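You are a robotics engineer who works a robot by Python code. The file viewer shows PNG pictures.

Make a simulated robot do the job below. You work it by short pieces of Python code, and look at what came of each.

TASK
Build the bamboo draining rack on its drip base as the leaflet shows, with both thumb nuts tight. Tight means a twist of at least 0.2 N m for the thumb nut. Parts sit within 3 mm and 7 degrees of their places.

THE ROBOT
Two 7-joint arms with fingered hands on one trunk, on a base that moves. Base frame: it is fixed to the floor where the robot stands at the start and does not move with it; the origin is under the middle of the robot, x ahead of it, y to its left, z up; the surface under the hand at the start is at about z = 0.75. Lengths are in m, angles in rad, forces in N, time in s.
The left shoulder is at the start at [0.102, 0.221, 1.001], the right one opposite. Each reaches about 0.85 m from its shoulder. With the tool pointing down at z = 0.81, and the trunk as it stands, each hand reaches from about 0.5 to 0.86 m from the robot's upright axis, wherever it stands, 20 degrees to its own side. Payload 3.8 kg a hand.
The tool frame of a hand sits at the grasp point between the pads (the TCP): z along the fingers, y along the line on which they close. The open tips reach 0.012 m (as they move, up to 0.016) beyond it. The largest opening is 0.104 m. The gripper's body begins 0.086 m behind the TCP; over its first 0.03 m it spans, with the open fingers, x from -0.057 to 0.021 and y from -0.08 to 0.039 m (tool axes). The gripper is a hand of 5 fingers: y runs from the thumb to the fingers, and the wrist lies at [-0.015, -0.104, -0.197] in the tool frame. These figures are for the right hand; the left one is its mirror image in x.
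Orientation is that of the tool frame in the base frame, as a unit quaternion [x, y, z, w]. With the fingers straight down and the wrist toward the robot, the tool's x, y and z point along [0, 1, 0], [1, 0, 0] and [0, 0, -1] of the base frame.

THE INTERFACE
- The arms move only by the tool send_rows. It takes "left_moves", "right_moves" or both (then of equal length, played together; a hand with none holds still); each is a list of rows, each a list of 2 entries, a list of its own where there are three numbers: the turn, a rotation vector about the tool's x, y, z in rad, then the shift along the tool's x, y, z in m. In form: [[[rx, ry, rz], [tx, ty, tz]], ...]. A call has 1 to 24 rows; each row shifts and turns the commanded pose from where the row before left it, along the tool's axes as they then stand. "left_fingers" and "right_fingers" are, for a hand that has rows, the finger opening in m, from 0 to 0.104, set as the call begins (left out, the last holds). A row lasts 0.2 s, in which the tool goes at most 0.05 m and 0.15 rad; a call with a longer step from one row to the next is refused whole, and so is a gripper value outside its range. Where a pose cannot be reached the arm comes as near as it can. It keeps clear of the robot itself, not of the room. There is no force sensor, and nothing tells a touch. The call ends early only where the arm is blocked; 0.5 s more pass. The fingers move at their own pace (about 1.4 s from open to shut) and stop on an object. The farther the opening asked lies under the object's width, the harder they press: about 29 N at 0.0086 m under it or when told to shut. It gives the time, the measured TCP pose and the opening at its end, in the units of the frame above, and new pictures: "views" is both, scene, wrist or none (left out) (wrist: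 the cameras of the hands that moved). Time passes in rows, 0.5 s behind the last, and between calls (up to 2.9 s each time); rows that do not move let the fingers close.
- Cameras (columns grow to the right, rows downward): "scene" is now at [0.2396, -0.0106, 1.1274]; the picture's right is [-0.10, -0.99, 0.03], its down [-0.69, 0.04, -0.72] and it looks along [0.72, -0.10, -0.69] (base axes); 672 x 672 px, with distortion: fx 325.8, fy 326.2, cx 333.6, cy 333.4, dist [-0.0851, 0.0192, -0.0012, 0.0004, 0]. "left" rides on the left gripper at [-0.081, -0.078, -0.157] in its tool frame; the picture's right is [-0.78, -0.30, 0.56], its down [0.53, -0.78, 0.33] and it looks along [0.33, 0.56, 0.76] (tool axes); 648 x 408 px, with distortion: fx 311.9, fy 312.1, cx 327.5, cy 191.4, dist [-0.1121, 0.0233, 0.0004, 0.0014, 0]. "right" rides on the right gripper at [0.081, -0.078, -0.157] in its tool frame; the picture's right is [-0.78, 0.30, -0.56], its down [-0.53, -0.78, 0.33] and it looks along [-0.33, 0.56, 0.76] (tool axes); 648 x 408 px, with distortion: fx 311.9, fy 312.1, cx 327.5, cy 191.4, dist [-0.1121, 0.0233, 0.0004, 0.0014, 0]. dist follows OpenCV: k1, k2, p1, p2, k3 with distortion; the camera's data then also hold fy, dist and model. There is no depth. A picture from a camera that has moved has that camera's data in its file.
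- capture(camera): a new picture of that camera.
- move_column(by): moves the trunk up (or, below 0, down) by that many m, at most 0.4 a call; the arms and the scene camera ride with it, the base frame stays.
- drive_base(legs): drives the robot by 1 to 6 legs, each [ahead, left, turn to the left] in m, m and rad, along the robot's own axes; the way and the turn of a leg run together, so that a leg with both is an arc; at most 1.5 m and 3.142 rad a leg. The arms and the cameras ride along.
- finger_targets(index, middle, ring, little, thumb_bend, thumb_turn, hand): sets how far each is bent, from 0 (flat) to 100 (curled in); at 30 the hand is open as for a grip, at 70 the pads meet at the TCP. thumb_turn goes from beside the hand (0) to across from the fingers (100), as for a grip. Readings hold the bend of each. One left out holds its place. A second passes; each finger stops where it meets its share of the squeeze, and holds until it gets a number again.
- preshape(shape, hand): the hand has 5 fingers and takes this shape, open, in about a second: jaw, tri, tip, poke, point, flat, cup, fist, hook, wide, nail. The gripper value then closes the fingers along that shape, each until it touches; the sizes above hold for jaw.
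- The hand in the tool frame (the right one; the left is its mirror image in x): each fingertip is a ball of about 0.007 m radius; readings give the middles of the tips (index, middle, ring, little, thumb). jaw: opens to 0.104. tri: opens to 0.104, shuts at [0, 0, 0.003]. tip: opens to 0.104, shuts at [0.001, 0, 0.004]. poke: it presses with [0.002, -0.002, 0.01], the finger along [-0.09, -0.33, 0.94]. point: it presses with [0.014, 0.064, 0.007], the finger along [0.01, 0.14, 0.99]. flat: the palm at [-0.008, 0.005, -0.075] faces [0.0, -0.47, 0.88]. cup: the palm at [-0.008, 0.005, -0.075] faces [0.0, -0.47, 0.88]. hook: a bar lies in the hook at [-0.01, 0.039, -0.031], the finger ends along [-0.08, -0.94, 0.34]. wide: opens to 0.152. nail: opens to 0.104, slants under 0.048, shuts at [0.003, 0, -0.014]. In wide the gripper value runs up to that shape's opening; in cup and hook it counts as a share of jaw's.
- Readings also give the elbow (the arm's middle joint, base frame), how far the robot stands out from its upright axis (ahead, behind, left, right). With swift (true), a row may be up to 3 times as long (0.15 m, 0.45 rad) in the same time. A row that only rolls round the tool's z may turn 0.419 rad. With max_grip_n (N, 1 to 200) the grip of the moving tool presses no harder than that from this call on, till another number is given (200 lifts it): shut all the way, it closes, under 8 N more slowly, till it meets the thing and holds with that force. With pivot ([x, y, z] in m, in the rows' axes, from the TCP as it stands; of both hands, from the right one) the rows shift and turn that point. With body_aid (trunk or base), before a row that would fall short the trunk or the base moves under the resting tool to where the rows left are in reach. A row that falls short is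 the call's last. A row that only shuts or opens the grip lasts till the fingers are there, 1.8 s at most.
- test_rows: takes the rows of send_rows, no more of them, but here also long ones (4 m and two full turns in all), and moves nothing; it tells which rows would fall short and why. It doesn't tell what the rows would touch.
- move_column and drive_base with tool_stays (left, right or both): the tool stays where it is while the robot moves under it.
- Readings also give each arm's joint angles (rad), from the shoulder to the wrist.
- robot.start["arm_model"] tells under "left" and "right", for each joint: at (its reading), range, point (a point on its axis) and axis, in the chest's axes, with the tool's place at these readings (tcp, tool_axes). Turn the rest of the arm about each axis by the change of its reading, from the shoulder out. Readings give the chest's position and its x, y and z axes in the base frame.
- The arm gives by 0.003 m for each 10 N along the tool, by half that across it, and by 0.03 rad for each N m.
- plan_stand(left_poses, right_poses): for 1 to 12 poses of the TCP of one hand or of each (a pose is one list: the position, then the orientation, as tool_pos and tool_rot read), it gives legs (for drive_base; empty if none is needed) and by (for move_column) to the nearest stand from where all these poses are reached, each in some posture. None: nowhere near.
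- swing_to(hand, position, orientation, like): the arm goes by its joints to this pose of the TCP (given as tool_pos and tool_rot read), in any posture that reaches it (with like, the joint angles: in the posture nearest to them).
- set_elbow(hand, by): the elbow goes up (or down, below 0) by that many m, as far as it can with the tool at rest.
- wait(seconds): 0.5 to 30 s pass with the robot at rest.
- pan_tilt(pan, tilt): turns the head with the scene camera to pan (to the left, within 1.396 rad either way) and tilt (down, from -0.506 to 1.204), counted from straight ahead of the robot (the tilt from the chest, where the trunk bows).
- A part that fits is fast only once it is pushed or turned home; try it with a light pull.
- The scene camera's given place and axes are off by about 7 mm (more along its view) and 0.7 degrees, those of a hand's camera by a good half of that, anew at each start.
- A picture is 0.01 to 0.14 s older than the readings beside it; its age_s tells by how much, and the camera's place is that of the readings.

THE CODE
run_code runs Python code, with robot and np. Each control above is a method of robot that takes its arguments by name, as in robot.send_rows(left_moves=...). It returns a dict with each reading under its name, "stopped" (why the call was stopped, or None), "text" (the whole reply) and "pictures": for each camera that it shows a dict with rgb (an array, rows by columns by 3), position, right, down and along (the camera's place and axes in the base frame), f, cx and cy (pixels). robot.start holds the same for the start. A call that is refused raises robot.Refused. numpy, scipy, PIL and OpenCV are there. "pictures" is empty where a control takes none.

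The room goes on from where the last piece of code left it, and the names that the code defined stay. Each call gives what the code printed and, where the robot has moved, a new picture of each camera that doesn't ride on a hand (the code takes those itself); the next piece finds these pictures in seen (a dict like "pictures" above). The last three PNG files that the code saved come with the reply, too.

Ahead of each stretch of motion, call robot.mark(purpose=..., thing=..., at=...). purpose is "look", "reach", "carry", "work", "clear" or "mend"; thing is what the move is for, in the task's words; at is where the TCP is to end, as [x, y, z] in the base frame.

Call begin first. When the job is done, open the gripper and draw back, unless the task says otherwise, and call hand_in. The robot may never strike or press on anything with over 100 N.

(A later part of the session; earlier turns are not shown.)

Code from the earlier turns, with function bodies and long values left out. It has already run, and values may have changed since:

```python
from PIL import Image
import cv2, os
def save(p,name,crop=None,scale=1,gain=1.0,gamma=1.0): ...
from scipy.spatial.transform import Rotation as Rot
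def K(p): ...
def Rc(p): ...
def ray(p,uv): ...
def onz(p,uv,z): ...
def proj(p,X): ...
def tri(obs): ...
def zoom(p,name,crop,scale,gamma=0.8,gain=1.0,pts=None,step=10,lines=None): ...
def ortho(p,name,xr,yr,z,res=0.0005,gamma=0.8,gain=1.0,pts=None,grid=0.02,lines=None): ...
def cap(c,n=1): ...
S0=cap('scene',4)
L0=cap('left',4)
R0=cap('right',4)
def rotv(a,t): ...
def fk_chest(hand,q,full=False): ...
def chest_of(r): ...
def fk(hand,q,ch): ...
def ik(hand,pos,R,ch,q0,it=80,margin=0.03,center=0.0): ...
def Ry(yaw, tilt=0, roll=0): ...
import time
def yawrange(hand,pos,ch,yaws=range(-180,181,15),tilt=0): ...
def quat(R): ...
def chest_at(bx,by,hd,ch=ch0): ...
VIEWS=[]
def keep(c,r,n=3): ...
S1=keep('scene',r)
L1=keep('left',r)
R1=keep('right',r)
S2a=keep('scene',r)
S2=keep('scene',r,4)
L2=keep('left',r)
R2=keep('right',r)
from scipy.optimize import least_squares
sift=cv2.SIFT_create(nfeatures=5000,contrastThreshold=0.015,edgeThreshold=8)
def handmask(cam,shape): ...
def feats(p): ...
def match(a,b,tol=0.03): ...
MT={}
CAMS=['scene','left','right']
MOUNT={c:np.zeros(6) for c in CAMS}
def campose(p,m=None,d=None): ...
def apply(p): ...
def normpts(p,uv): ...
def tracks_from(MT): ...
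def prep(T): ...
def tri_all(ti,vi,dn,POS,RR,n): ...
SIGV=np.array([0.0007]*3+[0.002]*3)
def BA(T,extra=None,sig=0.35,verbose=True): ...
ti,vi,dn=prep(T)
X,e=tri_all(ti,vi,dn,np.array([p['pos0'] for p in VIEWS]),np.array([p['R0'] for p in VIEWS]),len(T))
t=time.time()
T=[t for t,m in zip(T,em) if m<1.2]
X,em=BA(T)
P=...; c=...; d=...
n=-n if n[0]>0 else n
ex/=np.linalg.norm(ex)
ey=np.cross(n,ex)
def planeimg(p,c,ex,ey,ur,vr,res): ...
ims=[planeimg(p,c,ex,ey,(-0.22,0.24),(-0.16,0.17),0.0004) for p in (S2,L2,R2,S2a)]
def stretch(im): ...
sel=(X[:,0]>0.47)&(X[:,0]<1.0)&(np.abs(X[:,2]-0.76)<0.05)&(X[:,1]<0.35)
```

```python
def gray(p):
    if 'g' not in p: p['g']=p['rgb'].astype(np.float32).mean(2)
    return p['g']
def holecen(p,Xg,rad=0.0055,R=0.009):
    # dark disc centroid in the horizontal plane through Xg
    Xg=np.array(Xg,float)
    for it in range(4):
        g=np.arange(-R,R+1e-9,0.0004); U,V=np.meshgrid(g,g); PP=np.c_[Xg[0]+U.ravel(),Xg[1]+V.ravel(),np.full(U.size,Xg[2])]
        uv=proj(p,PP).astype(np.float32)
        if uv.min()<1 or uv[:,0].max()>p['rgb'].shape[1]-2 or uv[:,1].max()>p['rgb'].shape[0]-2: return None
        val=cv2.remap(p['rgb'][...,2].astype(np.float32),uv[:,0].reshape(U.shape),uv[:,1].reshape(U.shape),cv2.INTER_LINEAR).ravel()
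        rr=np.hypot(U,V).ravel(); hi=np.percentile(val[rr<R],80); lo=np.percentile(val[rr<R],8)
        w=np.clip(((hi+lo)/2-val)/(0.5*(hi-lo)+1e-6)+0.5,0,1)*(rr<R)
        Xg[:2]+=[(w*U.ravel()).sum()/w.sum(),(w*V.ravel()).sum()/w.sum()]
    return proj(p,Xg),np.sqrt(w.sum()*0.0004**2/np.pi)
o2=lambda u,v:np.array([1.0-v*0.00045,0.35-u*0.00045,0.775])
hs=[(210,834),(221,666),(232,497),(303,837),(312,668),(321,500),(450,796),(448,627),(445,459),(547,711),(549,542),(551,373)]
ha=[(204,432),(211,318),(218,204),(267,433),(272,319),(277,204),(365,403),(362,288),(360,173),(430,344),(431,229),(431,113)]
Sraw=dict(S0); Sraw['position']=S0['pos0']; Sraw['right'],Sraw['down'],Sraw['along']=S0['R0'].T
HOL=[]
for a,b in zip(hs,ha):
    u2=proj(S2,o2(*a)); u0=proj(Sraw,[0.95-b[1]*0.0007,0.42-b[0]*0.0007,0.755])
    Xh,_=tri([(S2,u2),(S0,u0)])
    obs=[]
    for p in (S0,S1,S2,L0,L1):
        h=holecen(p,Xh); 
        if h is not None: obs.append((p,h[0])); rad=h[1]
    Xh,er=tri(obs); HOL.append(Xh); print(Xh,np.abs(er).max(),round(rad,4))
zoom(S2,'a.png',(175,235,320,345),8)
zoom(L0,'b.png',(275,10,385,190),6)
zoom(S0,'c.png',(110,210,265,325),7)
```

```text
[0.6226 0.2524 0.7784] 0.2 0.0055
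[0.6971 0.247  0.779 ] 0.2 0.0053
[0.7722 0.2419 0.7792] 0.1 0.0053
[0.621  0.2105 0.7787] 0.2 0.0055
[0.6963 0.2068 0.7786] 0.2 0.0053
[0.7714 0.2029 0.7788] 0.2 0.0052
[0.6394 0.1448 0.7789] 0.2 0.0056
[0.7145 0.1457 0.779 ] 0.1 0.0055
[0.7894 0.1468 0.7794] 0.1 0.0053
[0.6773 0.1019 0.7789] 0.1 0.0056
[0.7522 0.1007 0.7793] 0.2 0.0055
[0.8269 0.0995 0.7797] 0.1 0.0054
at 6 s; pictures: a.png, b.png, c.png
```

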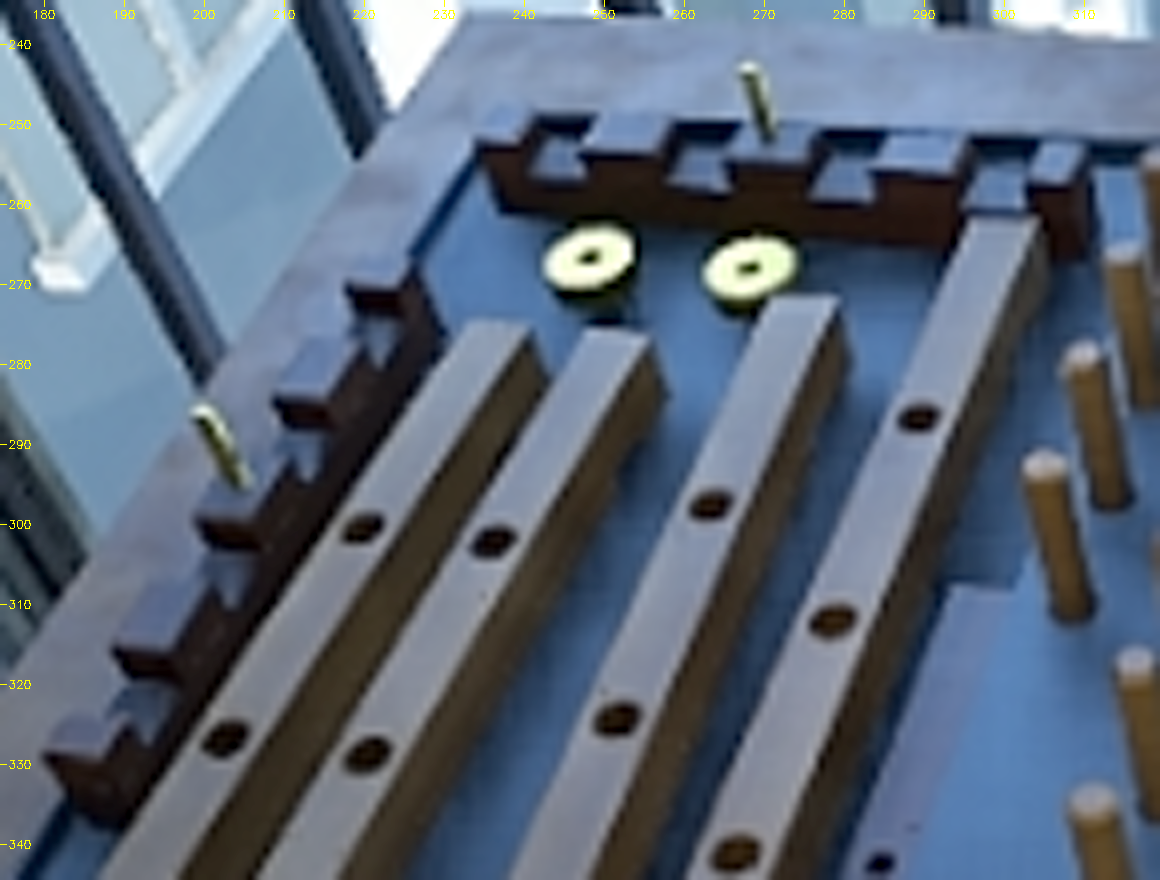

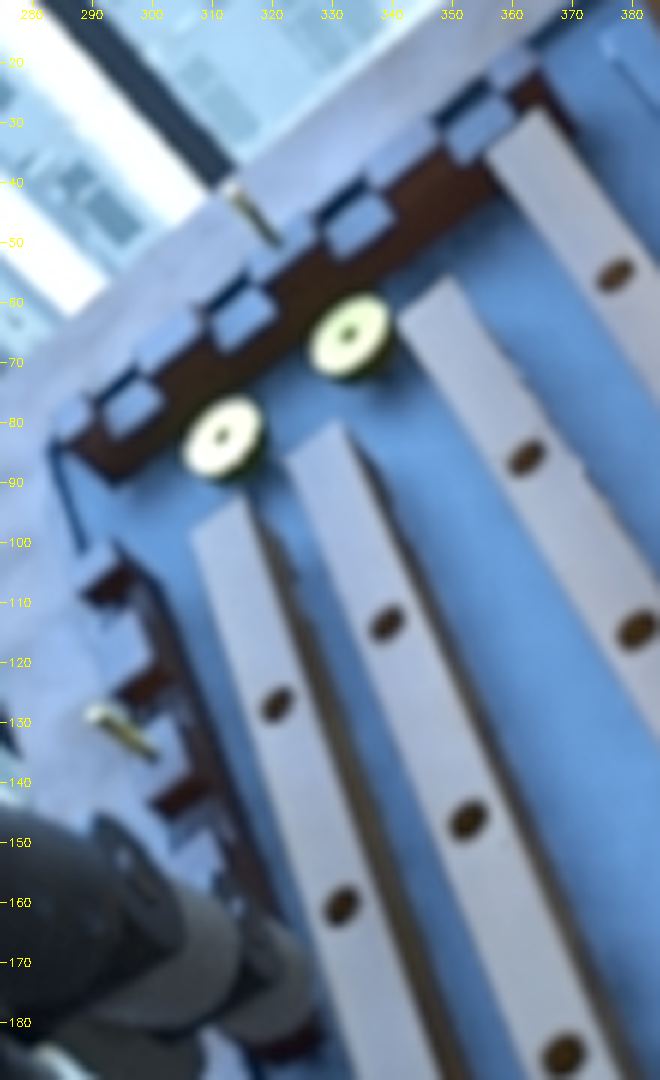

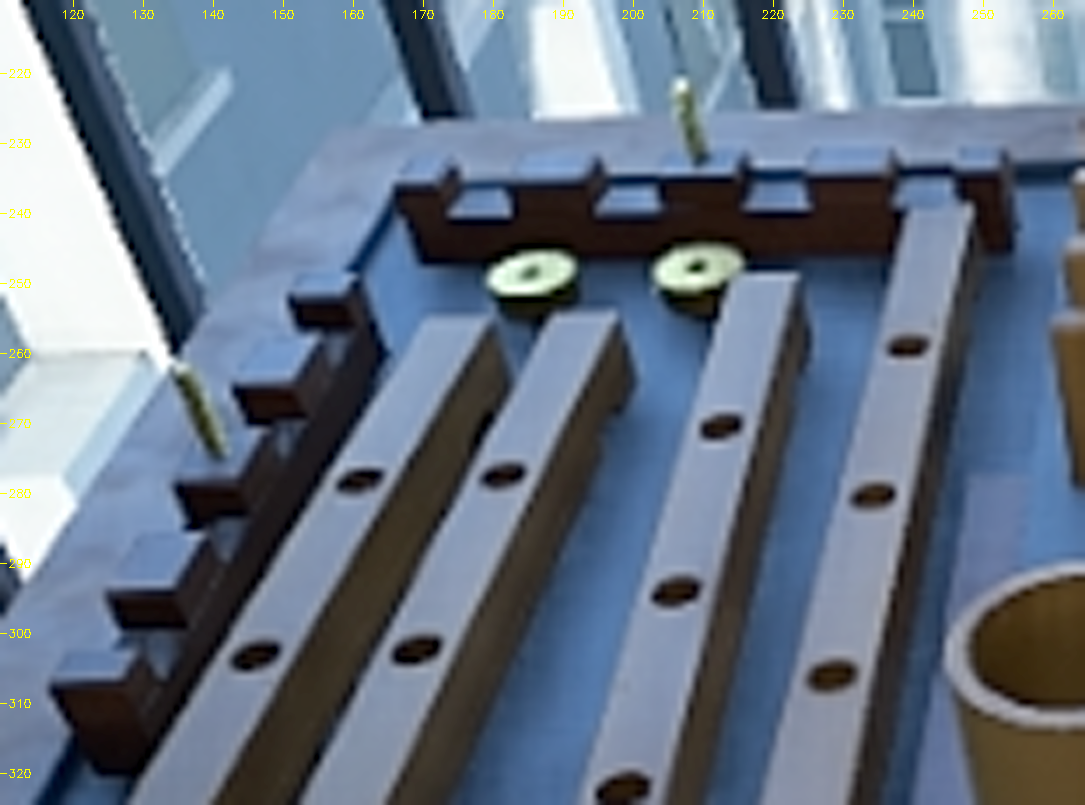

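```python
from scipy.ndimage import map_coordinates
def Tm(R,t):
    M=np.eye(4); M[:3,:3]=R; M[:3,3]=t; return M
def Tp(v): # x,y,z,yaw,(pitch about v, roll about u)
    v=list(v)+[0]*(6-len(v)); return Tm(Rot.from_euler('ZYX',[v[3],v[4],v[5]]).as_matrix(),v[:3])
def pT(M): return np.r_[M[:3,3],Rot.from_matrix(M[:3,:3]).as_euler('ZYX')]
def xf(M,P): return np.asarray(P)@M[:3,:3].T+M[:3,3]
def prism(prof,v0,v1,skipbottom=False):
    E=[]; n=len(prof)
    for i in range(n):
        a,b=prof[i],prof[(i+1)%n]
        for v in (v0,v1): E.append(('L',(a[0],v,a[1]),(b[0],v,b[1])))
        E.append(('L',(a[0],v0,a[1]),(a[0],v1,a[1])))
    return E
def boxE(lo,hi): return prism([(lo[0],lo[2]),(hi[0],lo[2]),(hi[0],hi[2]),(lo[0],hi[2])],lo[1],hi[1])
D=dict(rL=0.186,rW=0.020,rH=0.032,rP=0.048,rN=0.021,rD=0.011,stR=0.003,stH=0.058,
       sL=0.32,sW=0.020,sH=0.024,sC=0.1325,sN=0.021,sD=0.011,hR=0.0055,
       bL=0.18,bW=0.02,bH=0.006,bR=0.0035,nR=0.015,nH=0.016,nh=0.008,nr=0.008,
       pR=0.005,pS=0.055,pL=0.11,cR=0.025,cr=0.021,cH=0.09,
       kY=0.1325,kX=0.095,kW=0.022,kT=0.004,kL=0.02,kH=0.008,dL=0.37,dW=0.24,dH=0.012)
def geom(kind,D):
    E=[];B=[];C=[]
    if kind=='rail':
        L,W,H,P,N,Dp=[D[k] for k in('rL','rW','rH','rP','rN','rD')]
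        pr=[(-L/2,0),(L/2,0),(L/2,H)]; xs=[L/2]
        for c in (1.5*P,.5*P,-.5*P,-1.5*P): pr+=[(c+N/2,H),(c+N/2,H-Dp),(c-N/2,H-Dp),(c-N/2,H)]; xs+=[c+N/2,c-N/2]
        pr+=[(-L/2,H)]; xs+=[-L/2]; E=prism(pr,-W/2,W/2)
        B=[((-L/2,-W/2,0),(L/2,W/2,H-Dp))]+[((xs[i+1],-W/2,0),(xs[i],W/2,H)) for i in range(0,10,2)]
        E.append(('S',(0,0,H+0.002),(0,0,D['stH']-0.002),D['stR'])); C=[((0,0),D['stR'],H,D['stH'])]
    if kind=='slat':
        L,W,H,c,N,Dp=[D[k] for k in('sL','sW','sH','sC','sN','sD')]
        pr=[(-L/2,0),(-c-N/2,0),(-c-N/2,Dp),(-c+N/2,Dp),(-c+N/2,0),(c-N/2,0),(c-N/2,Dp),(c+N/2,Dp),(c+N/2,0),(L/2,0),(L/2,H),(-L/2,H)]
        E=prism(pr,-W/2,W/2)+[('C',(u,0,H),D['hR']) for u in(-.075,0,.075)]
        B=[((-L/2,-W/2,Dp),(L/2,W/2,H)),((-L/2,-W/2,0),(-c-N/2,W/2,H)),((c+N/2,-W/2,0),(L/2,W/2,H)),((-c+N/2,-W/2,0),(c-N/2,W/2,H))]
    if kind=='bar':
        b=((-D['bL']/2,-D['bW']/2,0),(D['bL']/2,D['bW']/2,D['bH'])); E=boxE(*b)+[('C',(0,0,D['bH']),D['bR'])]; B=[b]
    if kind=='nut':
        z0=D['nH']-D['nh']; E=[('C',(0,0,D['nH']),D['nR']),('C',(0,0,z0),D['nR'])]; C=[((0,0),D['nR'],z0,D['nH'])]
    if kind in('pS','pL'):
        H=D[kind]; E=[('S',(0,0,0.002),(0,0,H-0.003),D['pR']),('C',(0,0,H-0.001),D['pR'])]; C=[((0,0),D['pR'],0,H)]
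    if kind=='cup':
        H=D['cH']; E=[('S',(0,0,0.002),(0,0,H-0.002),D['cR']),('C',(0,0,H),D['cR']),('C',(0,0,H),D['cr']),('C',(0,0,0),D['cR'])]; C=[((0,0),D['cR'],0,H)]
    if kind=='base': # origin on the floor of the base, u along the rails
        Y,Xx,W,t,L,H=[D[k] for k in('kY','kX','kW','kT','kL','kH')]
        for sy in(-1,1):
            for sx in(-1,1):
                pl=[(Xx-L,W/2),(Xx,W/2),(Xx,-W/2),(Xx-L,-W/2),(Xx-L,-W/2-t),(Xx+t,-W/2-t),(Xx+t,W/2+t),(Xx-L,W/2+t)]
                pl=[(sx*a,sy*Y+b) for a,b in pl]
                for i in range(8):
                    a,b=pl[i],pl[(i+1)%8]; E+=[('L',a+(0,),b+(0,)),('L',a+(H,),b+(H,)),('L',a+(0,),a+(H,))]
                for (a0,a1,b0,b1) in((Xx-L,Xx+t,W/2,W/2+t),(Xx-L,Xx+t,-W/2-t,-W/2),(Xx,Xx+t,-W/2,W/2)):
                    B.append(((min(sx*a0,sx*a1),sy*Y+b0,0),(max(sx*a0,sx*a1),sy*Y+b1,H)))
    if kind=='block':
        b=((-D['oL']/2,-D['oW']/2,0),(D['oL']/2,D['oW']/2,D['oH'])); E=boxE(*b); B=[b]
    return E,B,C
def samples(kind,D,M,campos,ns=None,ds=0.003):
    E,B,C=geom(kind,D); cl=xf(np.linalg.inv(M),campos); P=[];Tn=[]; out=[]
    for k,e in enumerate(E):
        if e[0]=='L':
            a,b=np.array(e[1]),np.array(e[2]); L=np.linalg.norm(b-a); n=ns[k] if ns else max(1,int(L/ds)); 
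            m=min(0.0015/L,0.3); s=m+(1-2*m)*(np.arange(n)+.5)/n; P.append(a+s[:,None]*(b-a)); Tn.append(np.tile((b-a)/L,(n,1)))
        elif e[0]=='C':
            n=ns[k] if ns else max(12,int(2*np.pi*e[2]/ds*1.5)); th=np.arange(n)*2*np.pi/n
            P.append(np.array(e[1])+e[2]*np.c_[np.cos(th),np.sin(th),0*th]); Tn.append(np.c_[-np.sin(th),np.cos(th),0*th])
        else:
            a,b=np.array(e[1]),np.array(e[2]); n=ns[k] if ns else max(2,int(np.linalg.norm(b-a)/ds*1.3)); s=(np.arange(n)+.5)/n
            d=(cl-a)[:2]; dd=np.linalg.norm(d); al=np.arctan2(d[1],d[0]); be=np.arccos(min(e[3]/dd,1))
            for sg in(-1,1): P.append(a+s[:,None]*(b-a)+e[3]*np.array([np.cos(al+sg*be),np.sin(al+sg*be),0])); Tn.append(np.tile([0,0,1.],(n,1)))
        out.append(n)
    return xf(M,np.vstack(P)),np.vstack(Tn)@M[:3,:3].T,out
def occluded(P,campos,objs,D,grow=None,own=None):
    occ=np.zeros(len(P),bool)
    for name,(kind,M) in objs.items():
        E,B,C=geom(kind,D); Mi=np.linalg.inv(M); o=xf(Mi,P); d=xf(Mi,campos)-o; d/=np.linalg.norm(d,axis=1)[:,None]
        g=-0.0002 if name==own else 0.0012
        dz=np.where(np.abs(d)<1e-9,1e-9,d)
        for lo,hi in B:
            t0=(np.array(lo)-g-o)/dz; t1=(np.array(hi)+g-o)/dz
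            tn=np.minimum(t0,t1).max(1); tf=np.maximum(t0,t1).min(1); occ|=(tn<tf)&(tf>(0.0001 if name==own else 0.003))
        for c,r,z0,z1 in C:
            oo=o[:,:2]-c; a=(d[:,:2]**2).sum(1)+1e-12; b=(oo*d[:,:2]).sum(1); cc=(oo**2).sum(1)-(r+g)**2; ds=b*b-a*cc; sq=np.sqrt(np.maximum(ds,0))
            t0=(z0-g-o[:,2])/dz[:,2]; t1=(z1+g-o[:,2])/dz[:,2]
            tn=np.maximum((-b-sq)/a,np.minimum(t0,t1)); tf=np.minimum((-b+sq)/a,np.maximum(t0,t1)); occ|=(ds>0)&(tn<tf)&(tf>(0.0001 if name==own else 0.003))
    return occ
def fproj(p,P,pose=None):
    pos,R=pose if pose is not None else (p['position'],np.array([p['right'],p['down'],p['along']]).T)
    c=(P-pos)@R; zz=np.maximum(c[:,2],1e-3); x=c[:,0]/zz;y=c[:,1]/zz
    k1,k2,p1,p2,k3=p['dist']; r2=x*x+y*y; g=1+k1*r2+k2*r2*r2
    return np.c_[p['f']*(x*g+2*p1*x*y+p2*(r2+2*x*x))+p['cx'],p['fy']*(y*g+p1*(r2+2*y*y)+2*p2*x*y)+p['cy']]
def vmask(p):
    if 'mask' not in p: p['mask']=handmask(p['cam'],p['rgb'].shape)
    return p['mask']
def visible(p,name,objs,D,ds=0.003):
    kind,M=objs[name]; P,Tn,ns=samples(kind,D,M,p['position'],ds=ds); uv=fproj(p,P); h,w=p['rgb'].shape[:2]
    ok=(uv[:,0]>4)&(uv[:,0]<w-5)&(uv[:,1]>4)&(uv[:,1]<h-5)&((P-p['position'])@p['along']>0.03)
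    if ok.any():
        ok[ok]=vmask(p)[uv[ok,1].astype(int),uv[ok,0].astype(int)]>0
    if ok.any(): ok[ok]=~occluded(P[ok],p['position'],objs,D,own=name)
    return P,Tn,ns,uv,ok
def findedges(p,name,objs,D,rs,ds=0.003,thr=5):
    P,Tn,ns,uv,ok=visible(p,name,objs,D,ds)
    t=fproj(p,P+Tn*1e-4)-uv; tl=np.linalg.norm(t,axis=1); t/=tl[:,None]+1e-12; nn=np.c_[-t[:,1],t[:,0]]
    idx=np.where(ok)[0]
    if len(idx)==0: return None
    if 'f32' not in p: p['f32']=p['rgb'].astype(np.float32)
    s=np.arange(-rs-0.75,rs+0.76,0.25); pr=0
    for a in(-0.8,0,0.8):
        q=(uv[idx,None,:]+s[None,:,None]*nn[idx,None,:]+a*t[idx,None,:]).astype(np.float32)
        pr=pr+cv2.remap(p['f32'],q[...,0],q[...,1],cv2.INTER_CUBIC,borderMode=cv2.BORDER_REPLICATE)/3
    g=np.linalg.norm(pr[:,4:]-pr[:,:-4],axis=2); sg=s[2:-2]
    pk=(g[:,1:-1]>=g[:,:-2])&(g[:,1:-1]>g[:,2:]); sc=np.where(pk,np.sqrt(g[:,1:-1])*np.exp(-0.5*(sg[1:-1]/(0.7*rs))**2),0)
    j=sc.argmax(1)+1; ii=np.arange(len(idx)); a,b,c=g[ii,j-1],g[ii,j],g[ii,j+1]
    off=sg[j]+0.25*0.5*(a-c)/np.minimum(a-2*b+c,-1e-6); good=(sc.max(1)>0)&(b>thr)
    idx=idx[good]
    return dict(p=p,name=name,ns=ns,idx=idx,n=nn[idx],tgt=uv[idx]+off[good,None]*nn[idx],w=np.clip(b[good]/30,0,1))
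def draw(p,objs,D,names=None,crop=None,scale=4,name=None,gamma=0.75,gain=1.0):
    pts=[]
    for n in (names or objs):
        P,Tn,ns,uv,ok=visible(p,n,objs,D,ds=0.0015); pts.append(uv[ok])
    pts=np.vstack(pts)
    if crop is None: crop=(*(pts.min(0)-12),*(pts.max(0)+12))
    x0,y0=max(int(crop[0]),0),max(int(crop[1]),0)
    if scale is None: scale=min(1150/(crop[2]-x0),900/(crop[3]-y0),9)
    im=zoom(p,None,crop,scale,gamma=gamma,gain=gain,step=20)
    for u,v in pts: cv2.circle(im,(int(round(((u-x0+.5)*scale-.5)*4)),int(round(((v-y0+.5)*scale-.5)*4))),3,(255,0,0),-1,cv2.LINE_AA,2)
    if name: Image.fromarray(im).save(name)
    return im
OBJ={}  # name -> [kind, pose vector]
def objs_of(O): return {k:(v[0],Tp(v[1])) for k,v in O.items()}
def fit(views,free,dims=(),O=None,rss=(3,2,1.5,1.2),ds=0.003,prior=None,verbose=True,thr=5):
    # free: {name:[indices of pose]}
    O=OBJ if O is None else O
    keys=[(n,i) for n in free for i in free[n]]
    for n in free: O[n][1]=np.r_[O[n][1],np.zeros(6-len(O[n][1]))].astype(float)
    xs=np.array([O[n][1][i] for n,i in keys]+[D[k] for k in dims]); sp=np.array([(0.01 if i<3 else 0.1) for n,i in keys]+[0.003]*len(dims))
    if prior is not None: sp[:len(keys)]=[prior[i] for n,i in keys]
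    x=xs.copy()
    def setx(x):
        for (n,i),v in zip(keys,x): O[n][1][i]=v
        for k,v in zip(dims,x[len(keys):]): D[k]=v
    for rs in rss:
        ob=objs_of(O); F=[f for p in views for n in free for f in [findedges(p,n,ob,D,rs,ds,thr)] if f is not None and len(f['idx'])]
        def raw(x):
            setx(x); out=[]
            for f in F:
                P,_,_=samples(O[f['name']][0],D,Tp(O[f['name']][1]),f['p']['position'],f['ns'])
                out.append(((fproj(f['p'],P[f['idx']])-f['tgt'])*f['n']).sum(1))
            return np.concatenate(out)
        w0=np.concatenate([f['w'] for f in F]); e0=raw(x)
        J=np.array([(raw(x+1e-5*np.eye(len(x))[k])-e0)/1e-5 for k in range(len(x))]).T; dx=np.zeros(len(x)); c=0.3*rs
        for it in range(8):
            e=e0+J@dx; w=w0/(1+(e/c)**2)/0.5**2
            Hh=J.T@(J*w[:,None])+np.diag(1/sp**2); dx=np.linalg.solve(Hh,-J.T@(w*e0)-(x-xs)/sp**2)
        x=x+dx; setx(x)
    e=raw(x); sd=np.sqrt(np.diag(np.linalg.inv(Hh)))
    if verbose:
        for n in free: print(n,np.round(O[n][1][:3],4),'deg',np.round(np.degrees(O[n][1][3:]),2))
        if dims: print({k:round(float(D[k]),4) for k in dims})
        print('n',len(e),'mad px %.2f'%np.median(np.abs(e)),'sd mm/mrad',np.round(sd[:6]*1000,2))
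    return e
ZT=0.755
for k in range(4):
    a,b,c=HOL[3*k:3*k+3]; OBJ['s%d'%(k+1)]=['slat',np.r_[b[:2],ZT,np.arctan2(*(c-a)[1::-1])]]
for nm,obs in dict(studA=[(S2,(200,286)),(L0,(290.5,128.5)),(S0,(135.5,262.5))],studB=[(S2,(268,243)),(L0,(313,41.5)),(S0,(207,221.5))],
  Acorner=[(S2,(180.3,329.3)),(S0,(116.7,308))],Afar=[(S2,(217.8,270.3)),(S0,(150.8,252))],Bl=[(S2,(233.8,252.5)),(S0,(166,236))],Br=[(S2,(307.7,257.7)),(S0,(252.7,233.7))],Bbot=[(S2,(236.7,261)),(S0,(169.5,247))],
  n1=[(S2,(248.3,266.7)),(L0,(311.7,82.5)),(S0,(185.4,248.6))],n2=[(S2,(268.2,268)),(L0,(333,65.5)),(S0,(209.3,247.8))]).items(): print(nm,*tri(obs))
```

```text
studA [0.7813 0.2816 0.8103] [array([ 0. , -0.1]), array([0.2, 0.1]), array([-0.1, -0.1])]
studB [0.9349 0.177  0.8131] [array([ 0.1, -0.1]), array([ 0.2, -0.1]), array([-0.3,  0.1])]
Acorner [0.6816 0.2898 0.7838] [array([-0.1, -0.1]), array([0.2, 0.1])]
Afar [0.8617 0.2858 0.7857] [array([-0.1, -0. ]), array([0.1, 0. ])]
Bl [0.9292 0.2725 0.7864] [array([-0., -0.]), array([0., 0.])]
Br [0.9136 0.0782 0.7909] [array([0.2, 0.2]), array([-0.2, -0.2])]
Bbot [0.9304 0.2739 0.7588] [array([0.2, 0.1]), array([-0.2, -0.2])]
n1 [0.8981 0.2267 0.7698] [array([-0., -0.]), array([ 0., -0.]), array([-0.,  0.])]
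n2 [0.8956 0.1741 0.7705] [array([0.1, 0.1]), array([ 0., -0.]), array([-0.1, -0. ])]
at 6 s; pictures: none, as the robot has not moved
```

```python
D.update(rL=0.196,rH=0.03,stH=0.056)
OBJ['rA']=['rail',np.array([0.7805,0.279,0.755,-0.02])]
OBJ['rB']=['rail',np.array([0.9335,0.176,0.756,np.radians(86.5)])]
OBJ['n1']=['nut',np.array([0.8981,0.2267,0.754,0])]; OBJ['n2']=['nut',np.array([0.8956,0.1741,0.754,0])]
OBJ['cup']=['cup',np.array([0.585,0.028,0.765,0])]
V0=[S0,S1,S2,L0,L1,S2a]
fit(V0,{k:[0,1,2,3] for k in('s1','s2','s3','s4')},['sL','sW','sH','sC','sD','hR'])
fit(V0,{k:[0,1,2,3] for k in('rA','rB')},['rL','rW','rH','rP','rN','rD','stR'])
draw(S2,objs_of(OBJ),D,crop=(150,235,330,415),scale=5.5,name='a.png');draw(L0,objs_of(OBJ),D,crop=(275,10,470,270),scale=4,name='b.png');draw(S0,objs_of(OBJ),D,crop=(90,210,300,395),scale=5,name='c.png');
```

```text
s1 [0.6976 0.2473 0.7544] deg [-3.75  0.    0.  ]
s2 [0.6963 0.2067 0.7545] deg [-2.9  0.   0. ]
s3 [0.7148 0.146  0.7545] deg [0.82 0.   0.  ]
s4 [0.7523 0.1006 0.755 ] deg [-0.86  0.    0.  ]
{'sL': 0.3213, 'sW': 0.0199, 'sH': 0.024, 'sC': 0.1309, 'sD': 0.0057, 'hR': 0.0058}
n 9014 mad px 0.14 sd mm/mrad [0.12 0.07 0.15 0.31 0.11 0.05]
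rA [0.7803 0.2811 0.7547] deg [-0.85  0.    0.  ]
rB [0.9365 0.1773 0.7556] deg [86.99  0.    0.  ]
{'rL': 0.195, 'rW': 0.0183, 'rH': 0.0298, 'rP': 0.0481, 'rN': 0.0223, 'rD': 0.0123, 'stR': 0.0023}
n 3182 mad px 0.20 sd mm/mrad [0.22 0.14 0.24 0.86 0.21 0.07]
at 6 s; pictures: a.png, b.png, c.png
```

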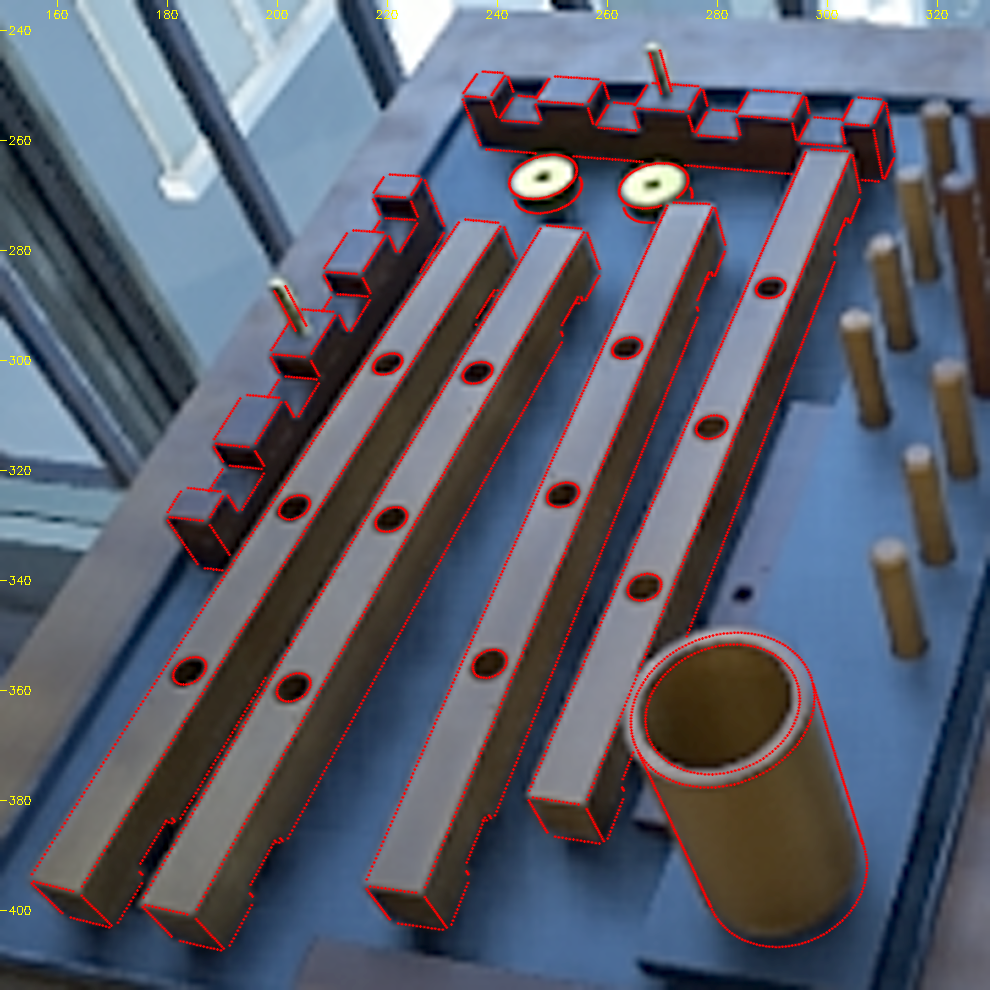

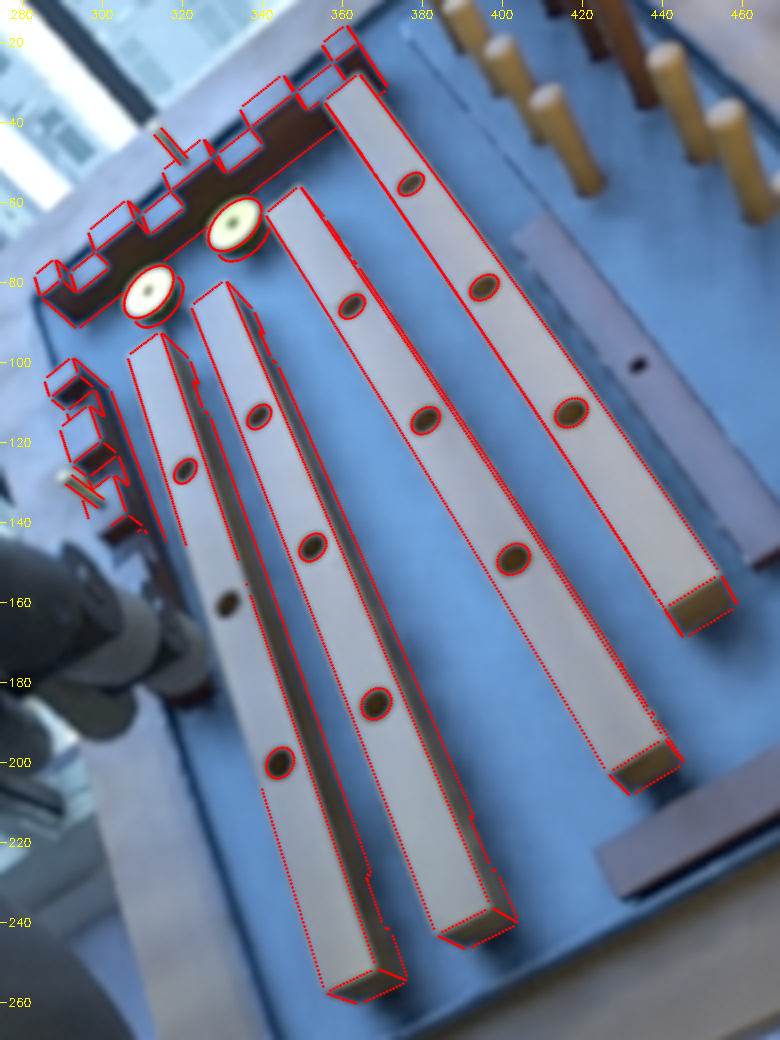

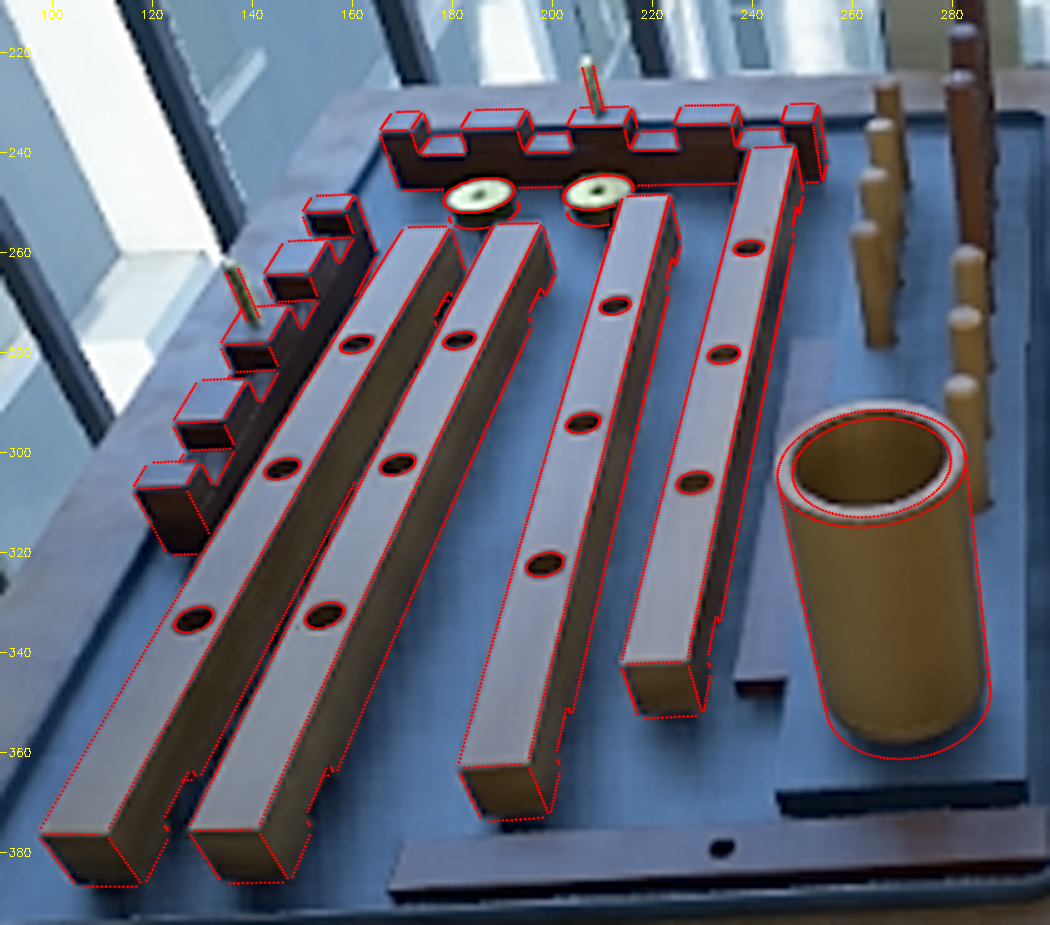

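```python
def multi(items,name,cols=3,size=380,gamma=0.75,objs=None,gain=1.0):
    ims=[]
    for p,Xc,rad in items:
        uv=proj(p,Xc); h=int(max(8,rad*p['f']/((np.array(Xc)-p['position'])@p['along'])))
        crop=(int(uv[0])-h,int(uv[1])-h,int(uv[0])+h,int(uv[1])+h); im=np.zeros((size,size,3),np.uint8)
        try:
            z=draw(p,objs,D,crop=crop,scale=size/(2*h),gamma=gamma,gain=gain) if objs else zoom(p,None,crop,size/(2*h),gamma=gamma,gain=gain,step=5 if h<25 else 20)
            z=z[:size,:size]; im[:z.shape[0],:z.shape[1]]=z
        except Exception as e: pass
        ims.append(im)
    while len(ims)%cols: ims.append(np.zeros((size,size,3),np.uint8))
    Image.fromarray(np.vstack([np.hstack(ims[i:i+cols]) for i in range(0,len(ims),cols)])).save(name)
ortho(S2,'a.png',(0.55,0.86),(-0.45,-0.03),0.758,res=0.0004,grid=0.05)
multi([(p,Xc,0.035) for Xc in((0.61,-0.11,0.758),(0.80,-0.115,0.758),(0.80,-0.375,0.758)) for p in (S0,L2,R0 if Xc[1]>-0.2 else R2)],'b.png')
multi([(p,Xc,0.05) for Xc in((0.68,0.07,0.758),(0.53,0.08,0.758)) for p in (S0,L0,S2)],'c.png')
```

```text
at 6 s; pictures: a.png, b.png, c.png
```

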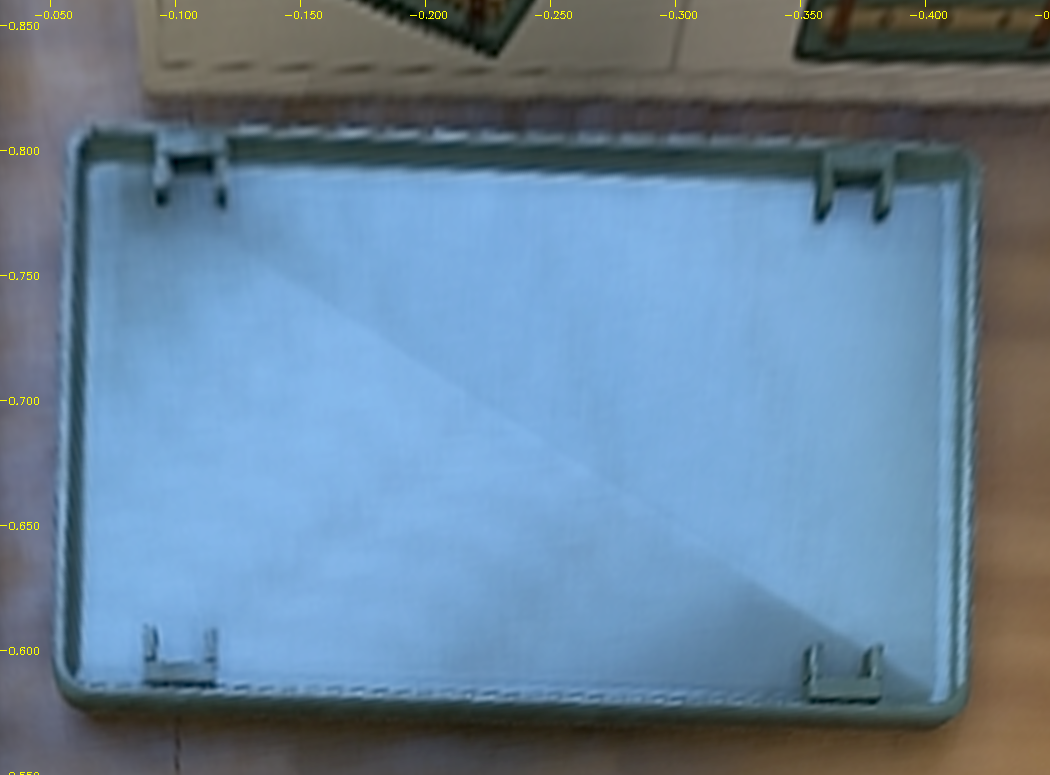

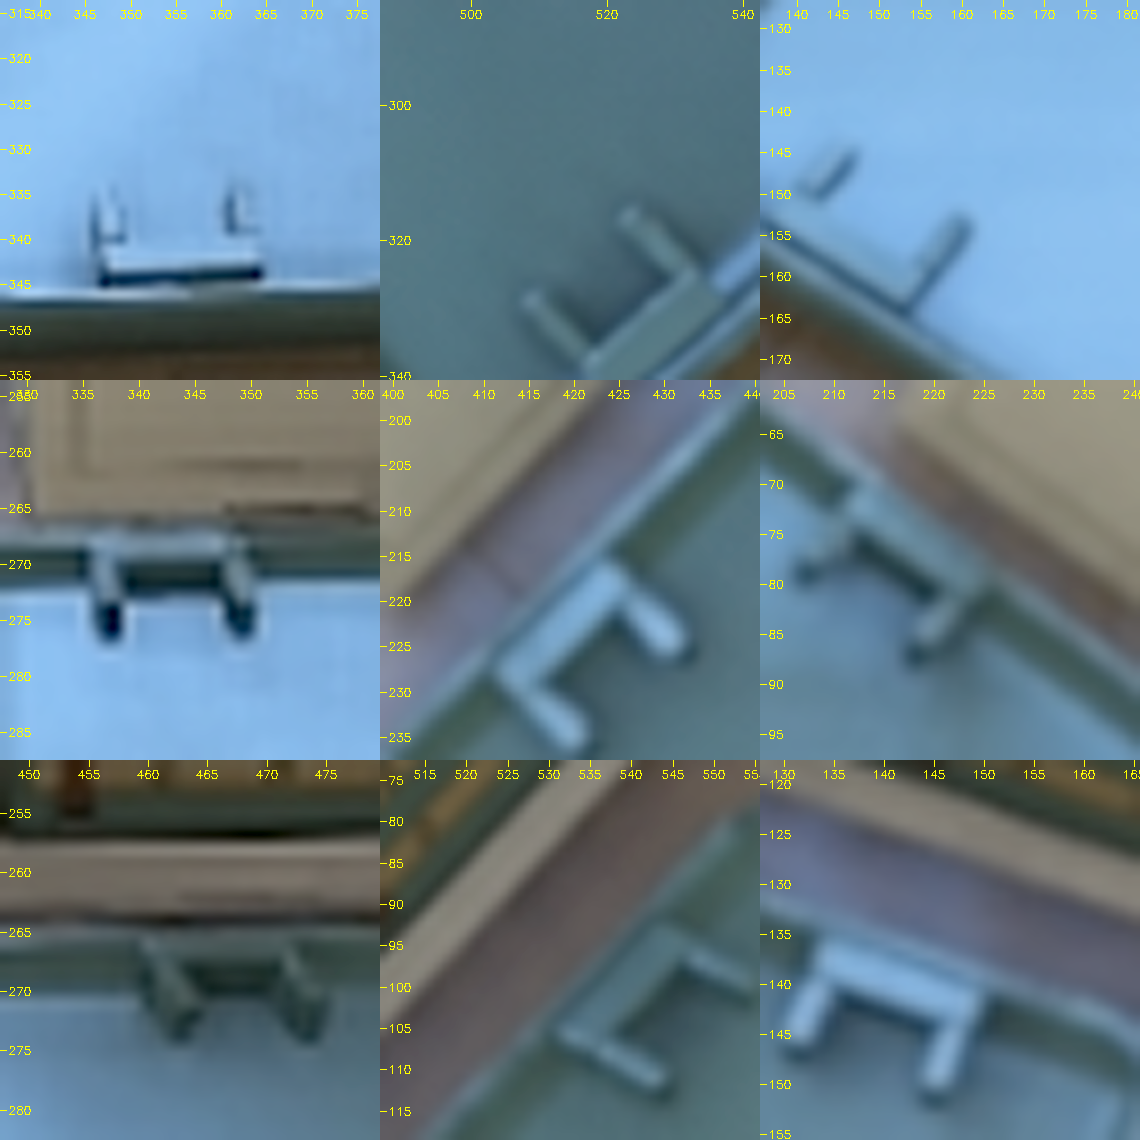

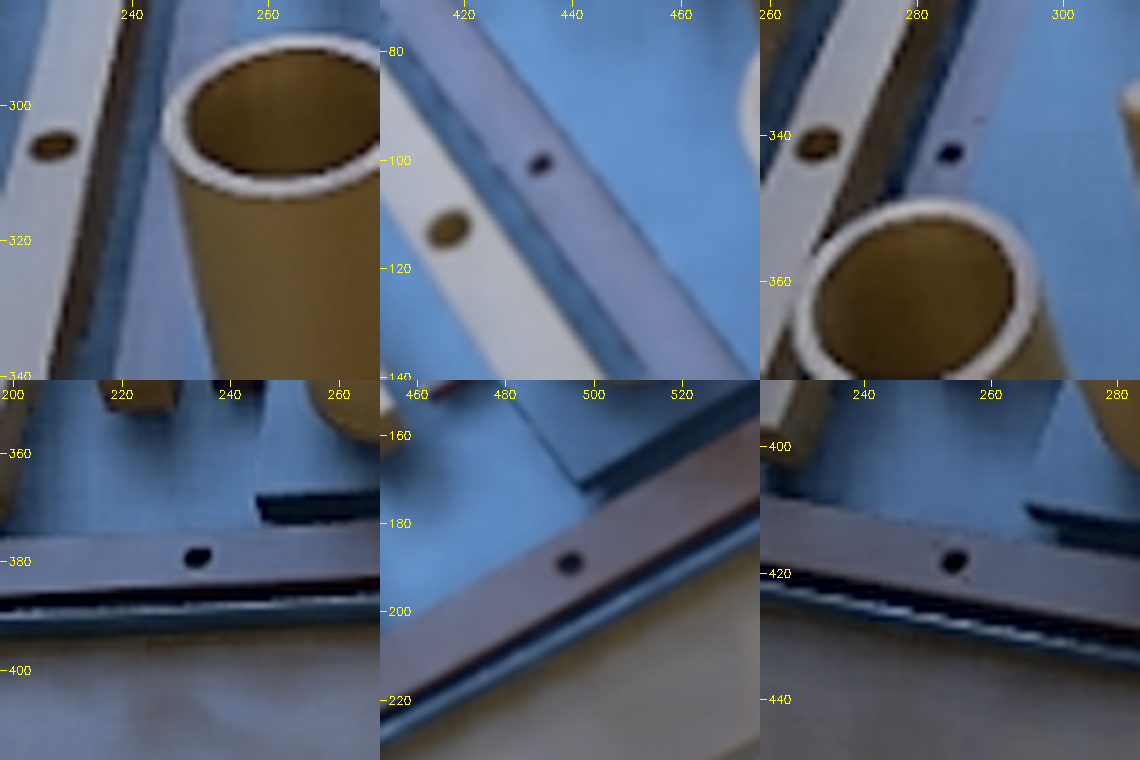

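```python
_geom0=geom
def geom(kind,D):
    if kind=='base':
        E=[];B=[]
        Y,Xx,W,t,L,H,te=[D[k] for k in('kY','kX','kW','kT','kL','kH','kE')]
        for sy in(-1,1):
            for sx in(-1,1):
                pl=[(Xx-L,W/2),(Xx,W/2),(Xx,-W/2),(Xx-L,-W/2),(Xx-L,-W/2-t),(Xx+te,-W/2-t),(Xx+te,W/2+t),(Xx-L,W/2+t)]
                pl=[(sx*a,sy*Y+b) for a,b in pl]
                for i in range(8):
                    a,b=pl[i],pl[(i+1)%8]; E+=[('L',a+(H,),b+(H,)),('L',a+(0,),a+(H,))]
                    if i!=5: E+=[('L',a+(0,),b+(0,))]
                for (a0,a1,b0,b1) in((Xx-L,Xx+te,W/2,W/2+t),(Xx-L,Xx+te,-W/2-t,-W/2),(Xx,Xx+te,-W/2,W/2)):
                    B.append(((min(sx*a0,sx*a1),sy*Y+b0,0),(max(sx*a0,sx*a1),sy*Y+b1,H)))
        a,b,h=D['dW']/2,D['dL']/2,D['dH']
        for s in(-1,1):
            E+=[('L',(s*a,-b+.015,h),(s*a,b-.015,h)),('L',(-a+.015,s*b,h),(a-.015,s*b,h))]
            B+=[((s*(a-.002)-.002,-b,-.004),(s*(a-.002)+.002,b,h)),((-a,s*(b-.002)-.002,-.004),(a,s*(b-.002)+.002,h))]
        return E,B,[]
    if kind=='tray':
        a,b,h=D['tL']/2,D['tW']/2,D['tH'];E=[];B=[]
        for s in(-1,1):
            for t in (0,D['tT']): E+=[('L',(s*(a-t),-b+.015,h),(s*(a-t),b-.015,h)),('L',(-a+.015,s*(b-t),h),(a-.015,s*(b-t),h))]
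            B+=[((s*(a-.002)-.002,-b,-.004),(s*(a-.002)+.002,b,h)),((-a,s*(b-.002)-.002,-.004),(a,s*(b-.002)+.002,h))]
        return E,B,[]
    return _geom0(kind,D)
D.update(kE=0.007,kW=0.02,kL=0.016,kX=0.098,kY=0.131,dW=0.232,dL=0.364,dH=0.01)
print(tri([(S0,(337.5,271.5)),(L2,(416,233.5)),(R0,(209,77))]), tri([(L2,(544,110.5)),(S0,(461.7,270))]))
OBJ['base']=['base',np.array([0.690,-0.2375,0.755,-0.026])]
VB=[S0,S1,S2,S2a,L2,R0,R1,R2]
fit(VB,{'base':[0,1,2,3]},['kY','kX','kW','kT','kL','kH','kE','dL','dW','dH'],rss=(3,2,2,1.5,1.2,1.2),ds=0.002)
multi([(p,Xc,0.03) for Xc in((0.60,-0.103,0.758),(0.785,-0.107,0.758),(0.785,-0.37,0.758)) for p in (S2,L2,R0 if Xc[1]>-0.2 else R2)],'a.png',objs={'base':objs_of(OBJ)['base']})
c1=tri([(S2,(284.5,342.3)),(L0,(434.3,101))]); c2=tri([(S2,(254.3,418)),(L0,(494.6,189)),(S0,(233.8,379))]); print(c1,c2)
OBJ['c1']=['bar',np.r_[c1[0][:2],0.7547,0]]; OBJ['c2']=['bar',np.r_[c2[0][:2],0.7547,np.pi/2-0.01]]
print(tri([(S2,(265.7,409.7)),(L0,(496.5,169.5)),(S0,(245,367.7))]),tri([(L0,(554.5,137)),(S0,(295,365.3))]),onz(L0,(376,17),0.77))
```

```text
(array([ 0.7806, -0.0949,  0.7691]), [array([-0.6,  0.6]), array([ 1.8, -0.5]), array([ 0.2, -1.6])]) (array([ 0.767 , -0.3521,  0.7736]), [array([-1.3,  0.9]), array([ 1.1, -0.1])])
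base [ 0.6854 -0.2344  0.7619] deg [-1.41  0.    0.  ]
{'kY': 0.13, 'kX': 0.099, 'kW': 0.0196, 'kT': 0.0039, 'kL': 0.0131, 'kH': 0.0082, 'kE': 0.0078, 'dL': 0.3564, 'dW': 0.2236, 'dH': 0.007}
n 6292 mad px 0.25 sd mm/mrad [0.04 0.02 0.15 0.18 0.03 0.08]
(array([0.6889, 0.073 , 0.765 ]), [array([-0. ,  0.2]), array([-0.2, -0.2])]) (array([0.5313, 0.079 , 0.7643]), [array([-0. ,  0.1]), array([-0.1, -0.2]), array([-0.,  0.])])
(array([0.5492, 0.0645, 0.766 ]), [array([-0. , -0.6]), array([0.5, 0.4]), array([0. , 0.2])]) (array([ 0.5475, -0.0071,  0.7662]), [array([ 0.2, -0.7]), array([-0.4,  0.5])]) [0.9291 0.0591 0.77  ]
at 6 s; pictures: a.png
```

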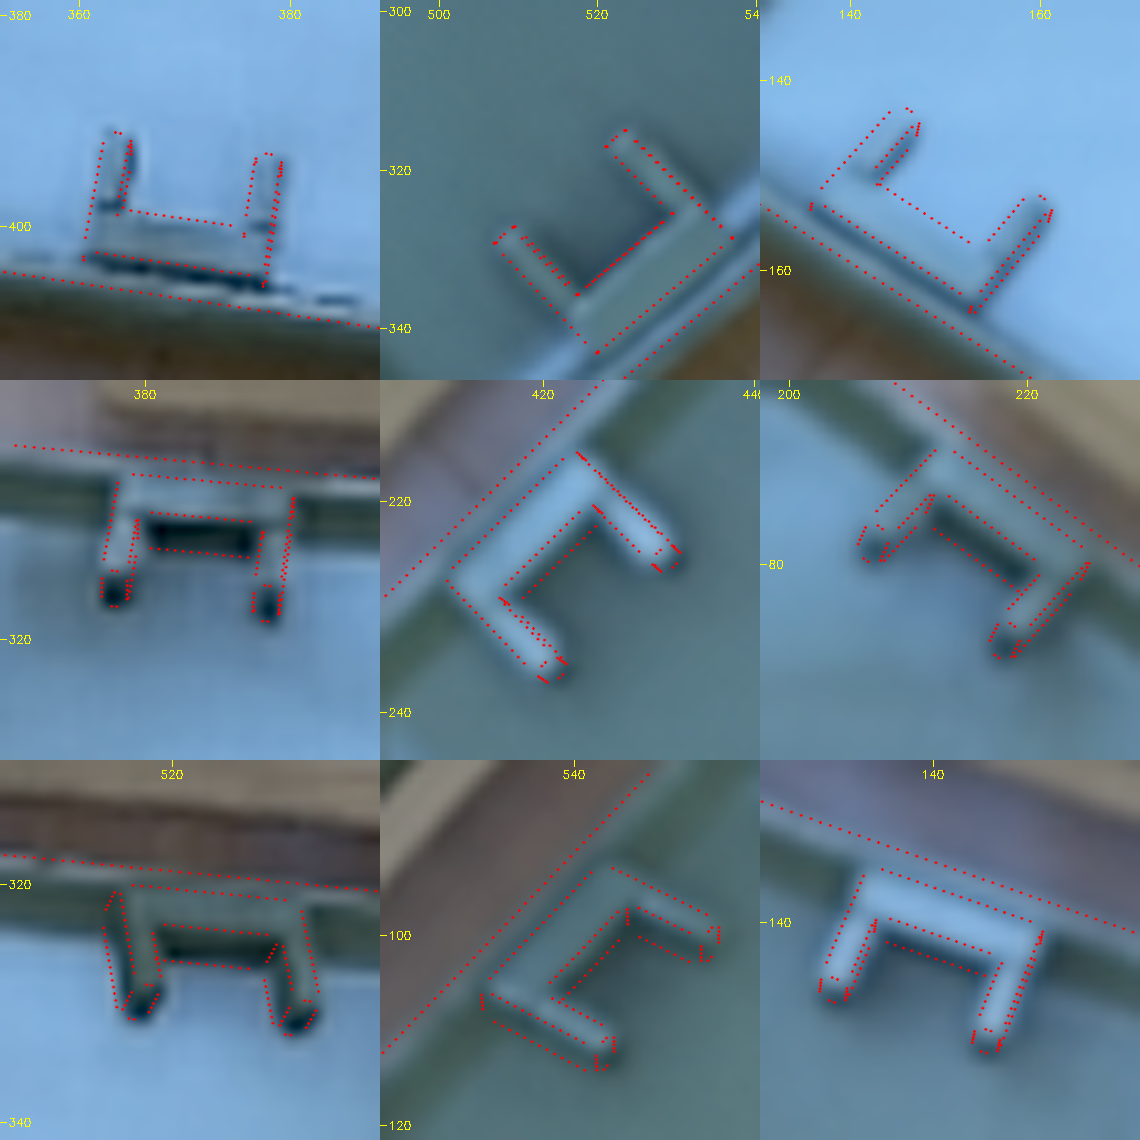

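```python
D.update(bH=0.008,bW=0.018,bR=0.003,oL=0.39,oW=0.072,oH=0.012,tL=0.45,tW=0.31,tH=0.01,tT=0.004)
OBJ['c1'][1][2]=0.7565;OBJ['c2'][1][2]=0.7565
OBJ['block']=['block',np.array([0.744,0.026,0.7547,-0.013])]
VA=[S0,S1,S2,L0,L1,S2a,R0,R1,L2]
fit(VA,{'cup':[0,1,2]},['cR','cr','cH'])
fit(VA,{'block':[0,1,3]},['oL','oW','oH'],rss=(4,3,2,1.5))
fit(VA,{'c1':[0,1,2,3],'c2':[0,1,2,3]},['bL','bW','bH','bR'])
fit(VA[:5],{'n1':[0,1,2],'n2':[0,1,2]},['nR','nh'])
tops={'pS':[((310,336),(474,54),),],}
zoom(S2,'b.png',(295,220,365,365),7)
ortho(S2,'c.png',(0.50,0.99),(-0.04,0.31),0.763,res=0.0005,grid=0.02)
draw(S0,objs_of(OBJ),D,crop=(150,200,320,400),scale=5,name='a.png');
```

```text
cup [0.5829 0.0281 0.7747] deg [0. 0. 0.]
{'cR': 0.0248, 'cr': 0.0206, 'cH': 0.0849}
n 2093 mad px 0.17 sd mm/mrad [0.04 0.03 0.16 0.02 0.03 0.15]
block [0.7439 0.0258 0.7547] deg [-0.98  0.    0.  ]
{'oL': 0.392, 'oW': 0.0731, 'oH': 0.0126}
n 3229 mad px 0.21 sd mm/mrad [0.16 0.03 0.19 0.31 0.05 0.09]
c1 [0.6888 0.0721 0.7649] deg [-0.74  0.    0.  ]
c2 [0.5308 0.0792 0.7649] deg [89.25  0.    0.  ]
{'bL': 0.1846, 'bW': 0.0182, 'bH': 0.0, 'bR': 0.003}
n 2729 mad px 0.15 sd mm/mrad [0.15 0.05 0.13 0.7  0.05 0.07]
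n1 [0.8982 0.2267 0.754 ] deg [0. 0. 0.]
n2 [0.897  0.1745 0.7539] deg [0. 0. 0.]
{'nR': 0.0134, 'nh': 0.0085}
n 601 mad px 0.15 sd mm/mrad [0.59 0.23 0.43 0.58 0.18 0.43]
at 6 s; pictures: b.png, c.png, a.png
```

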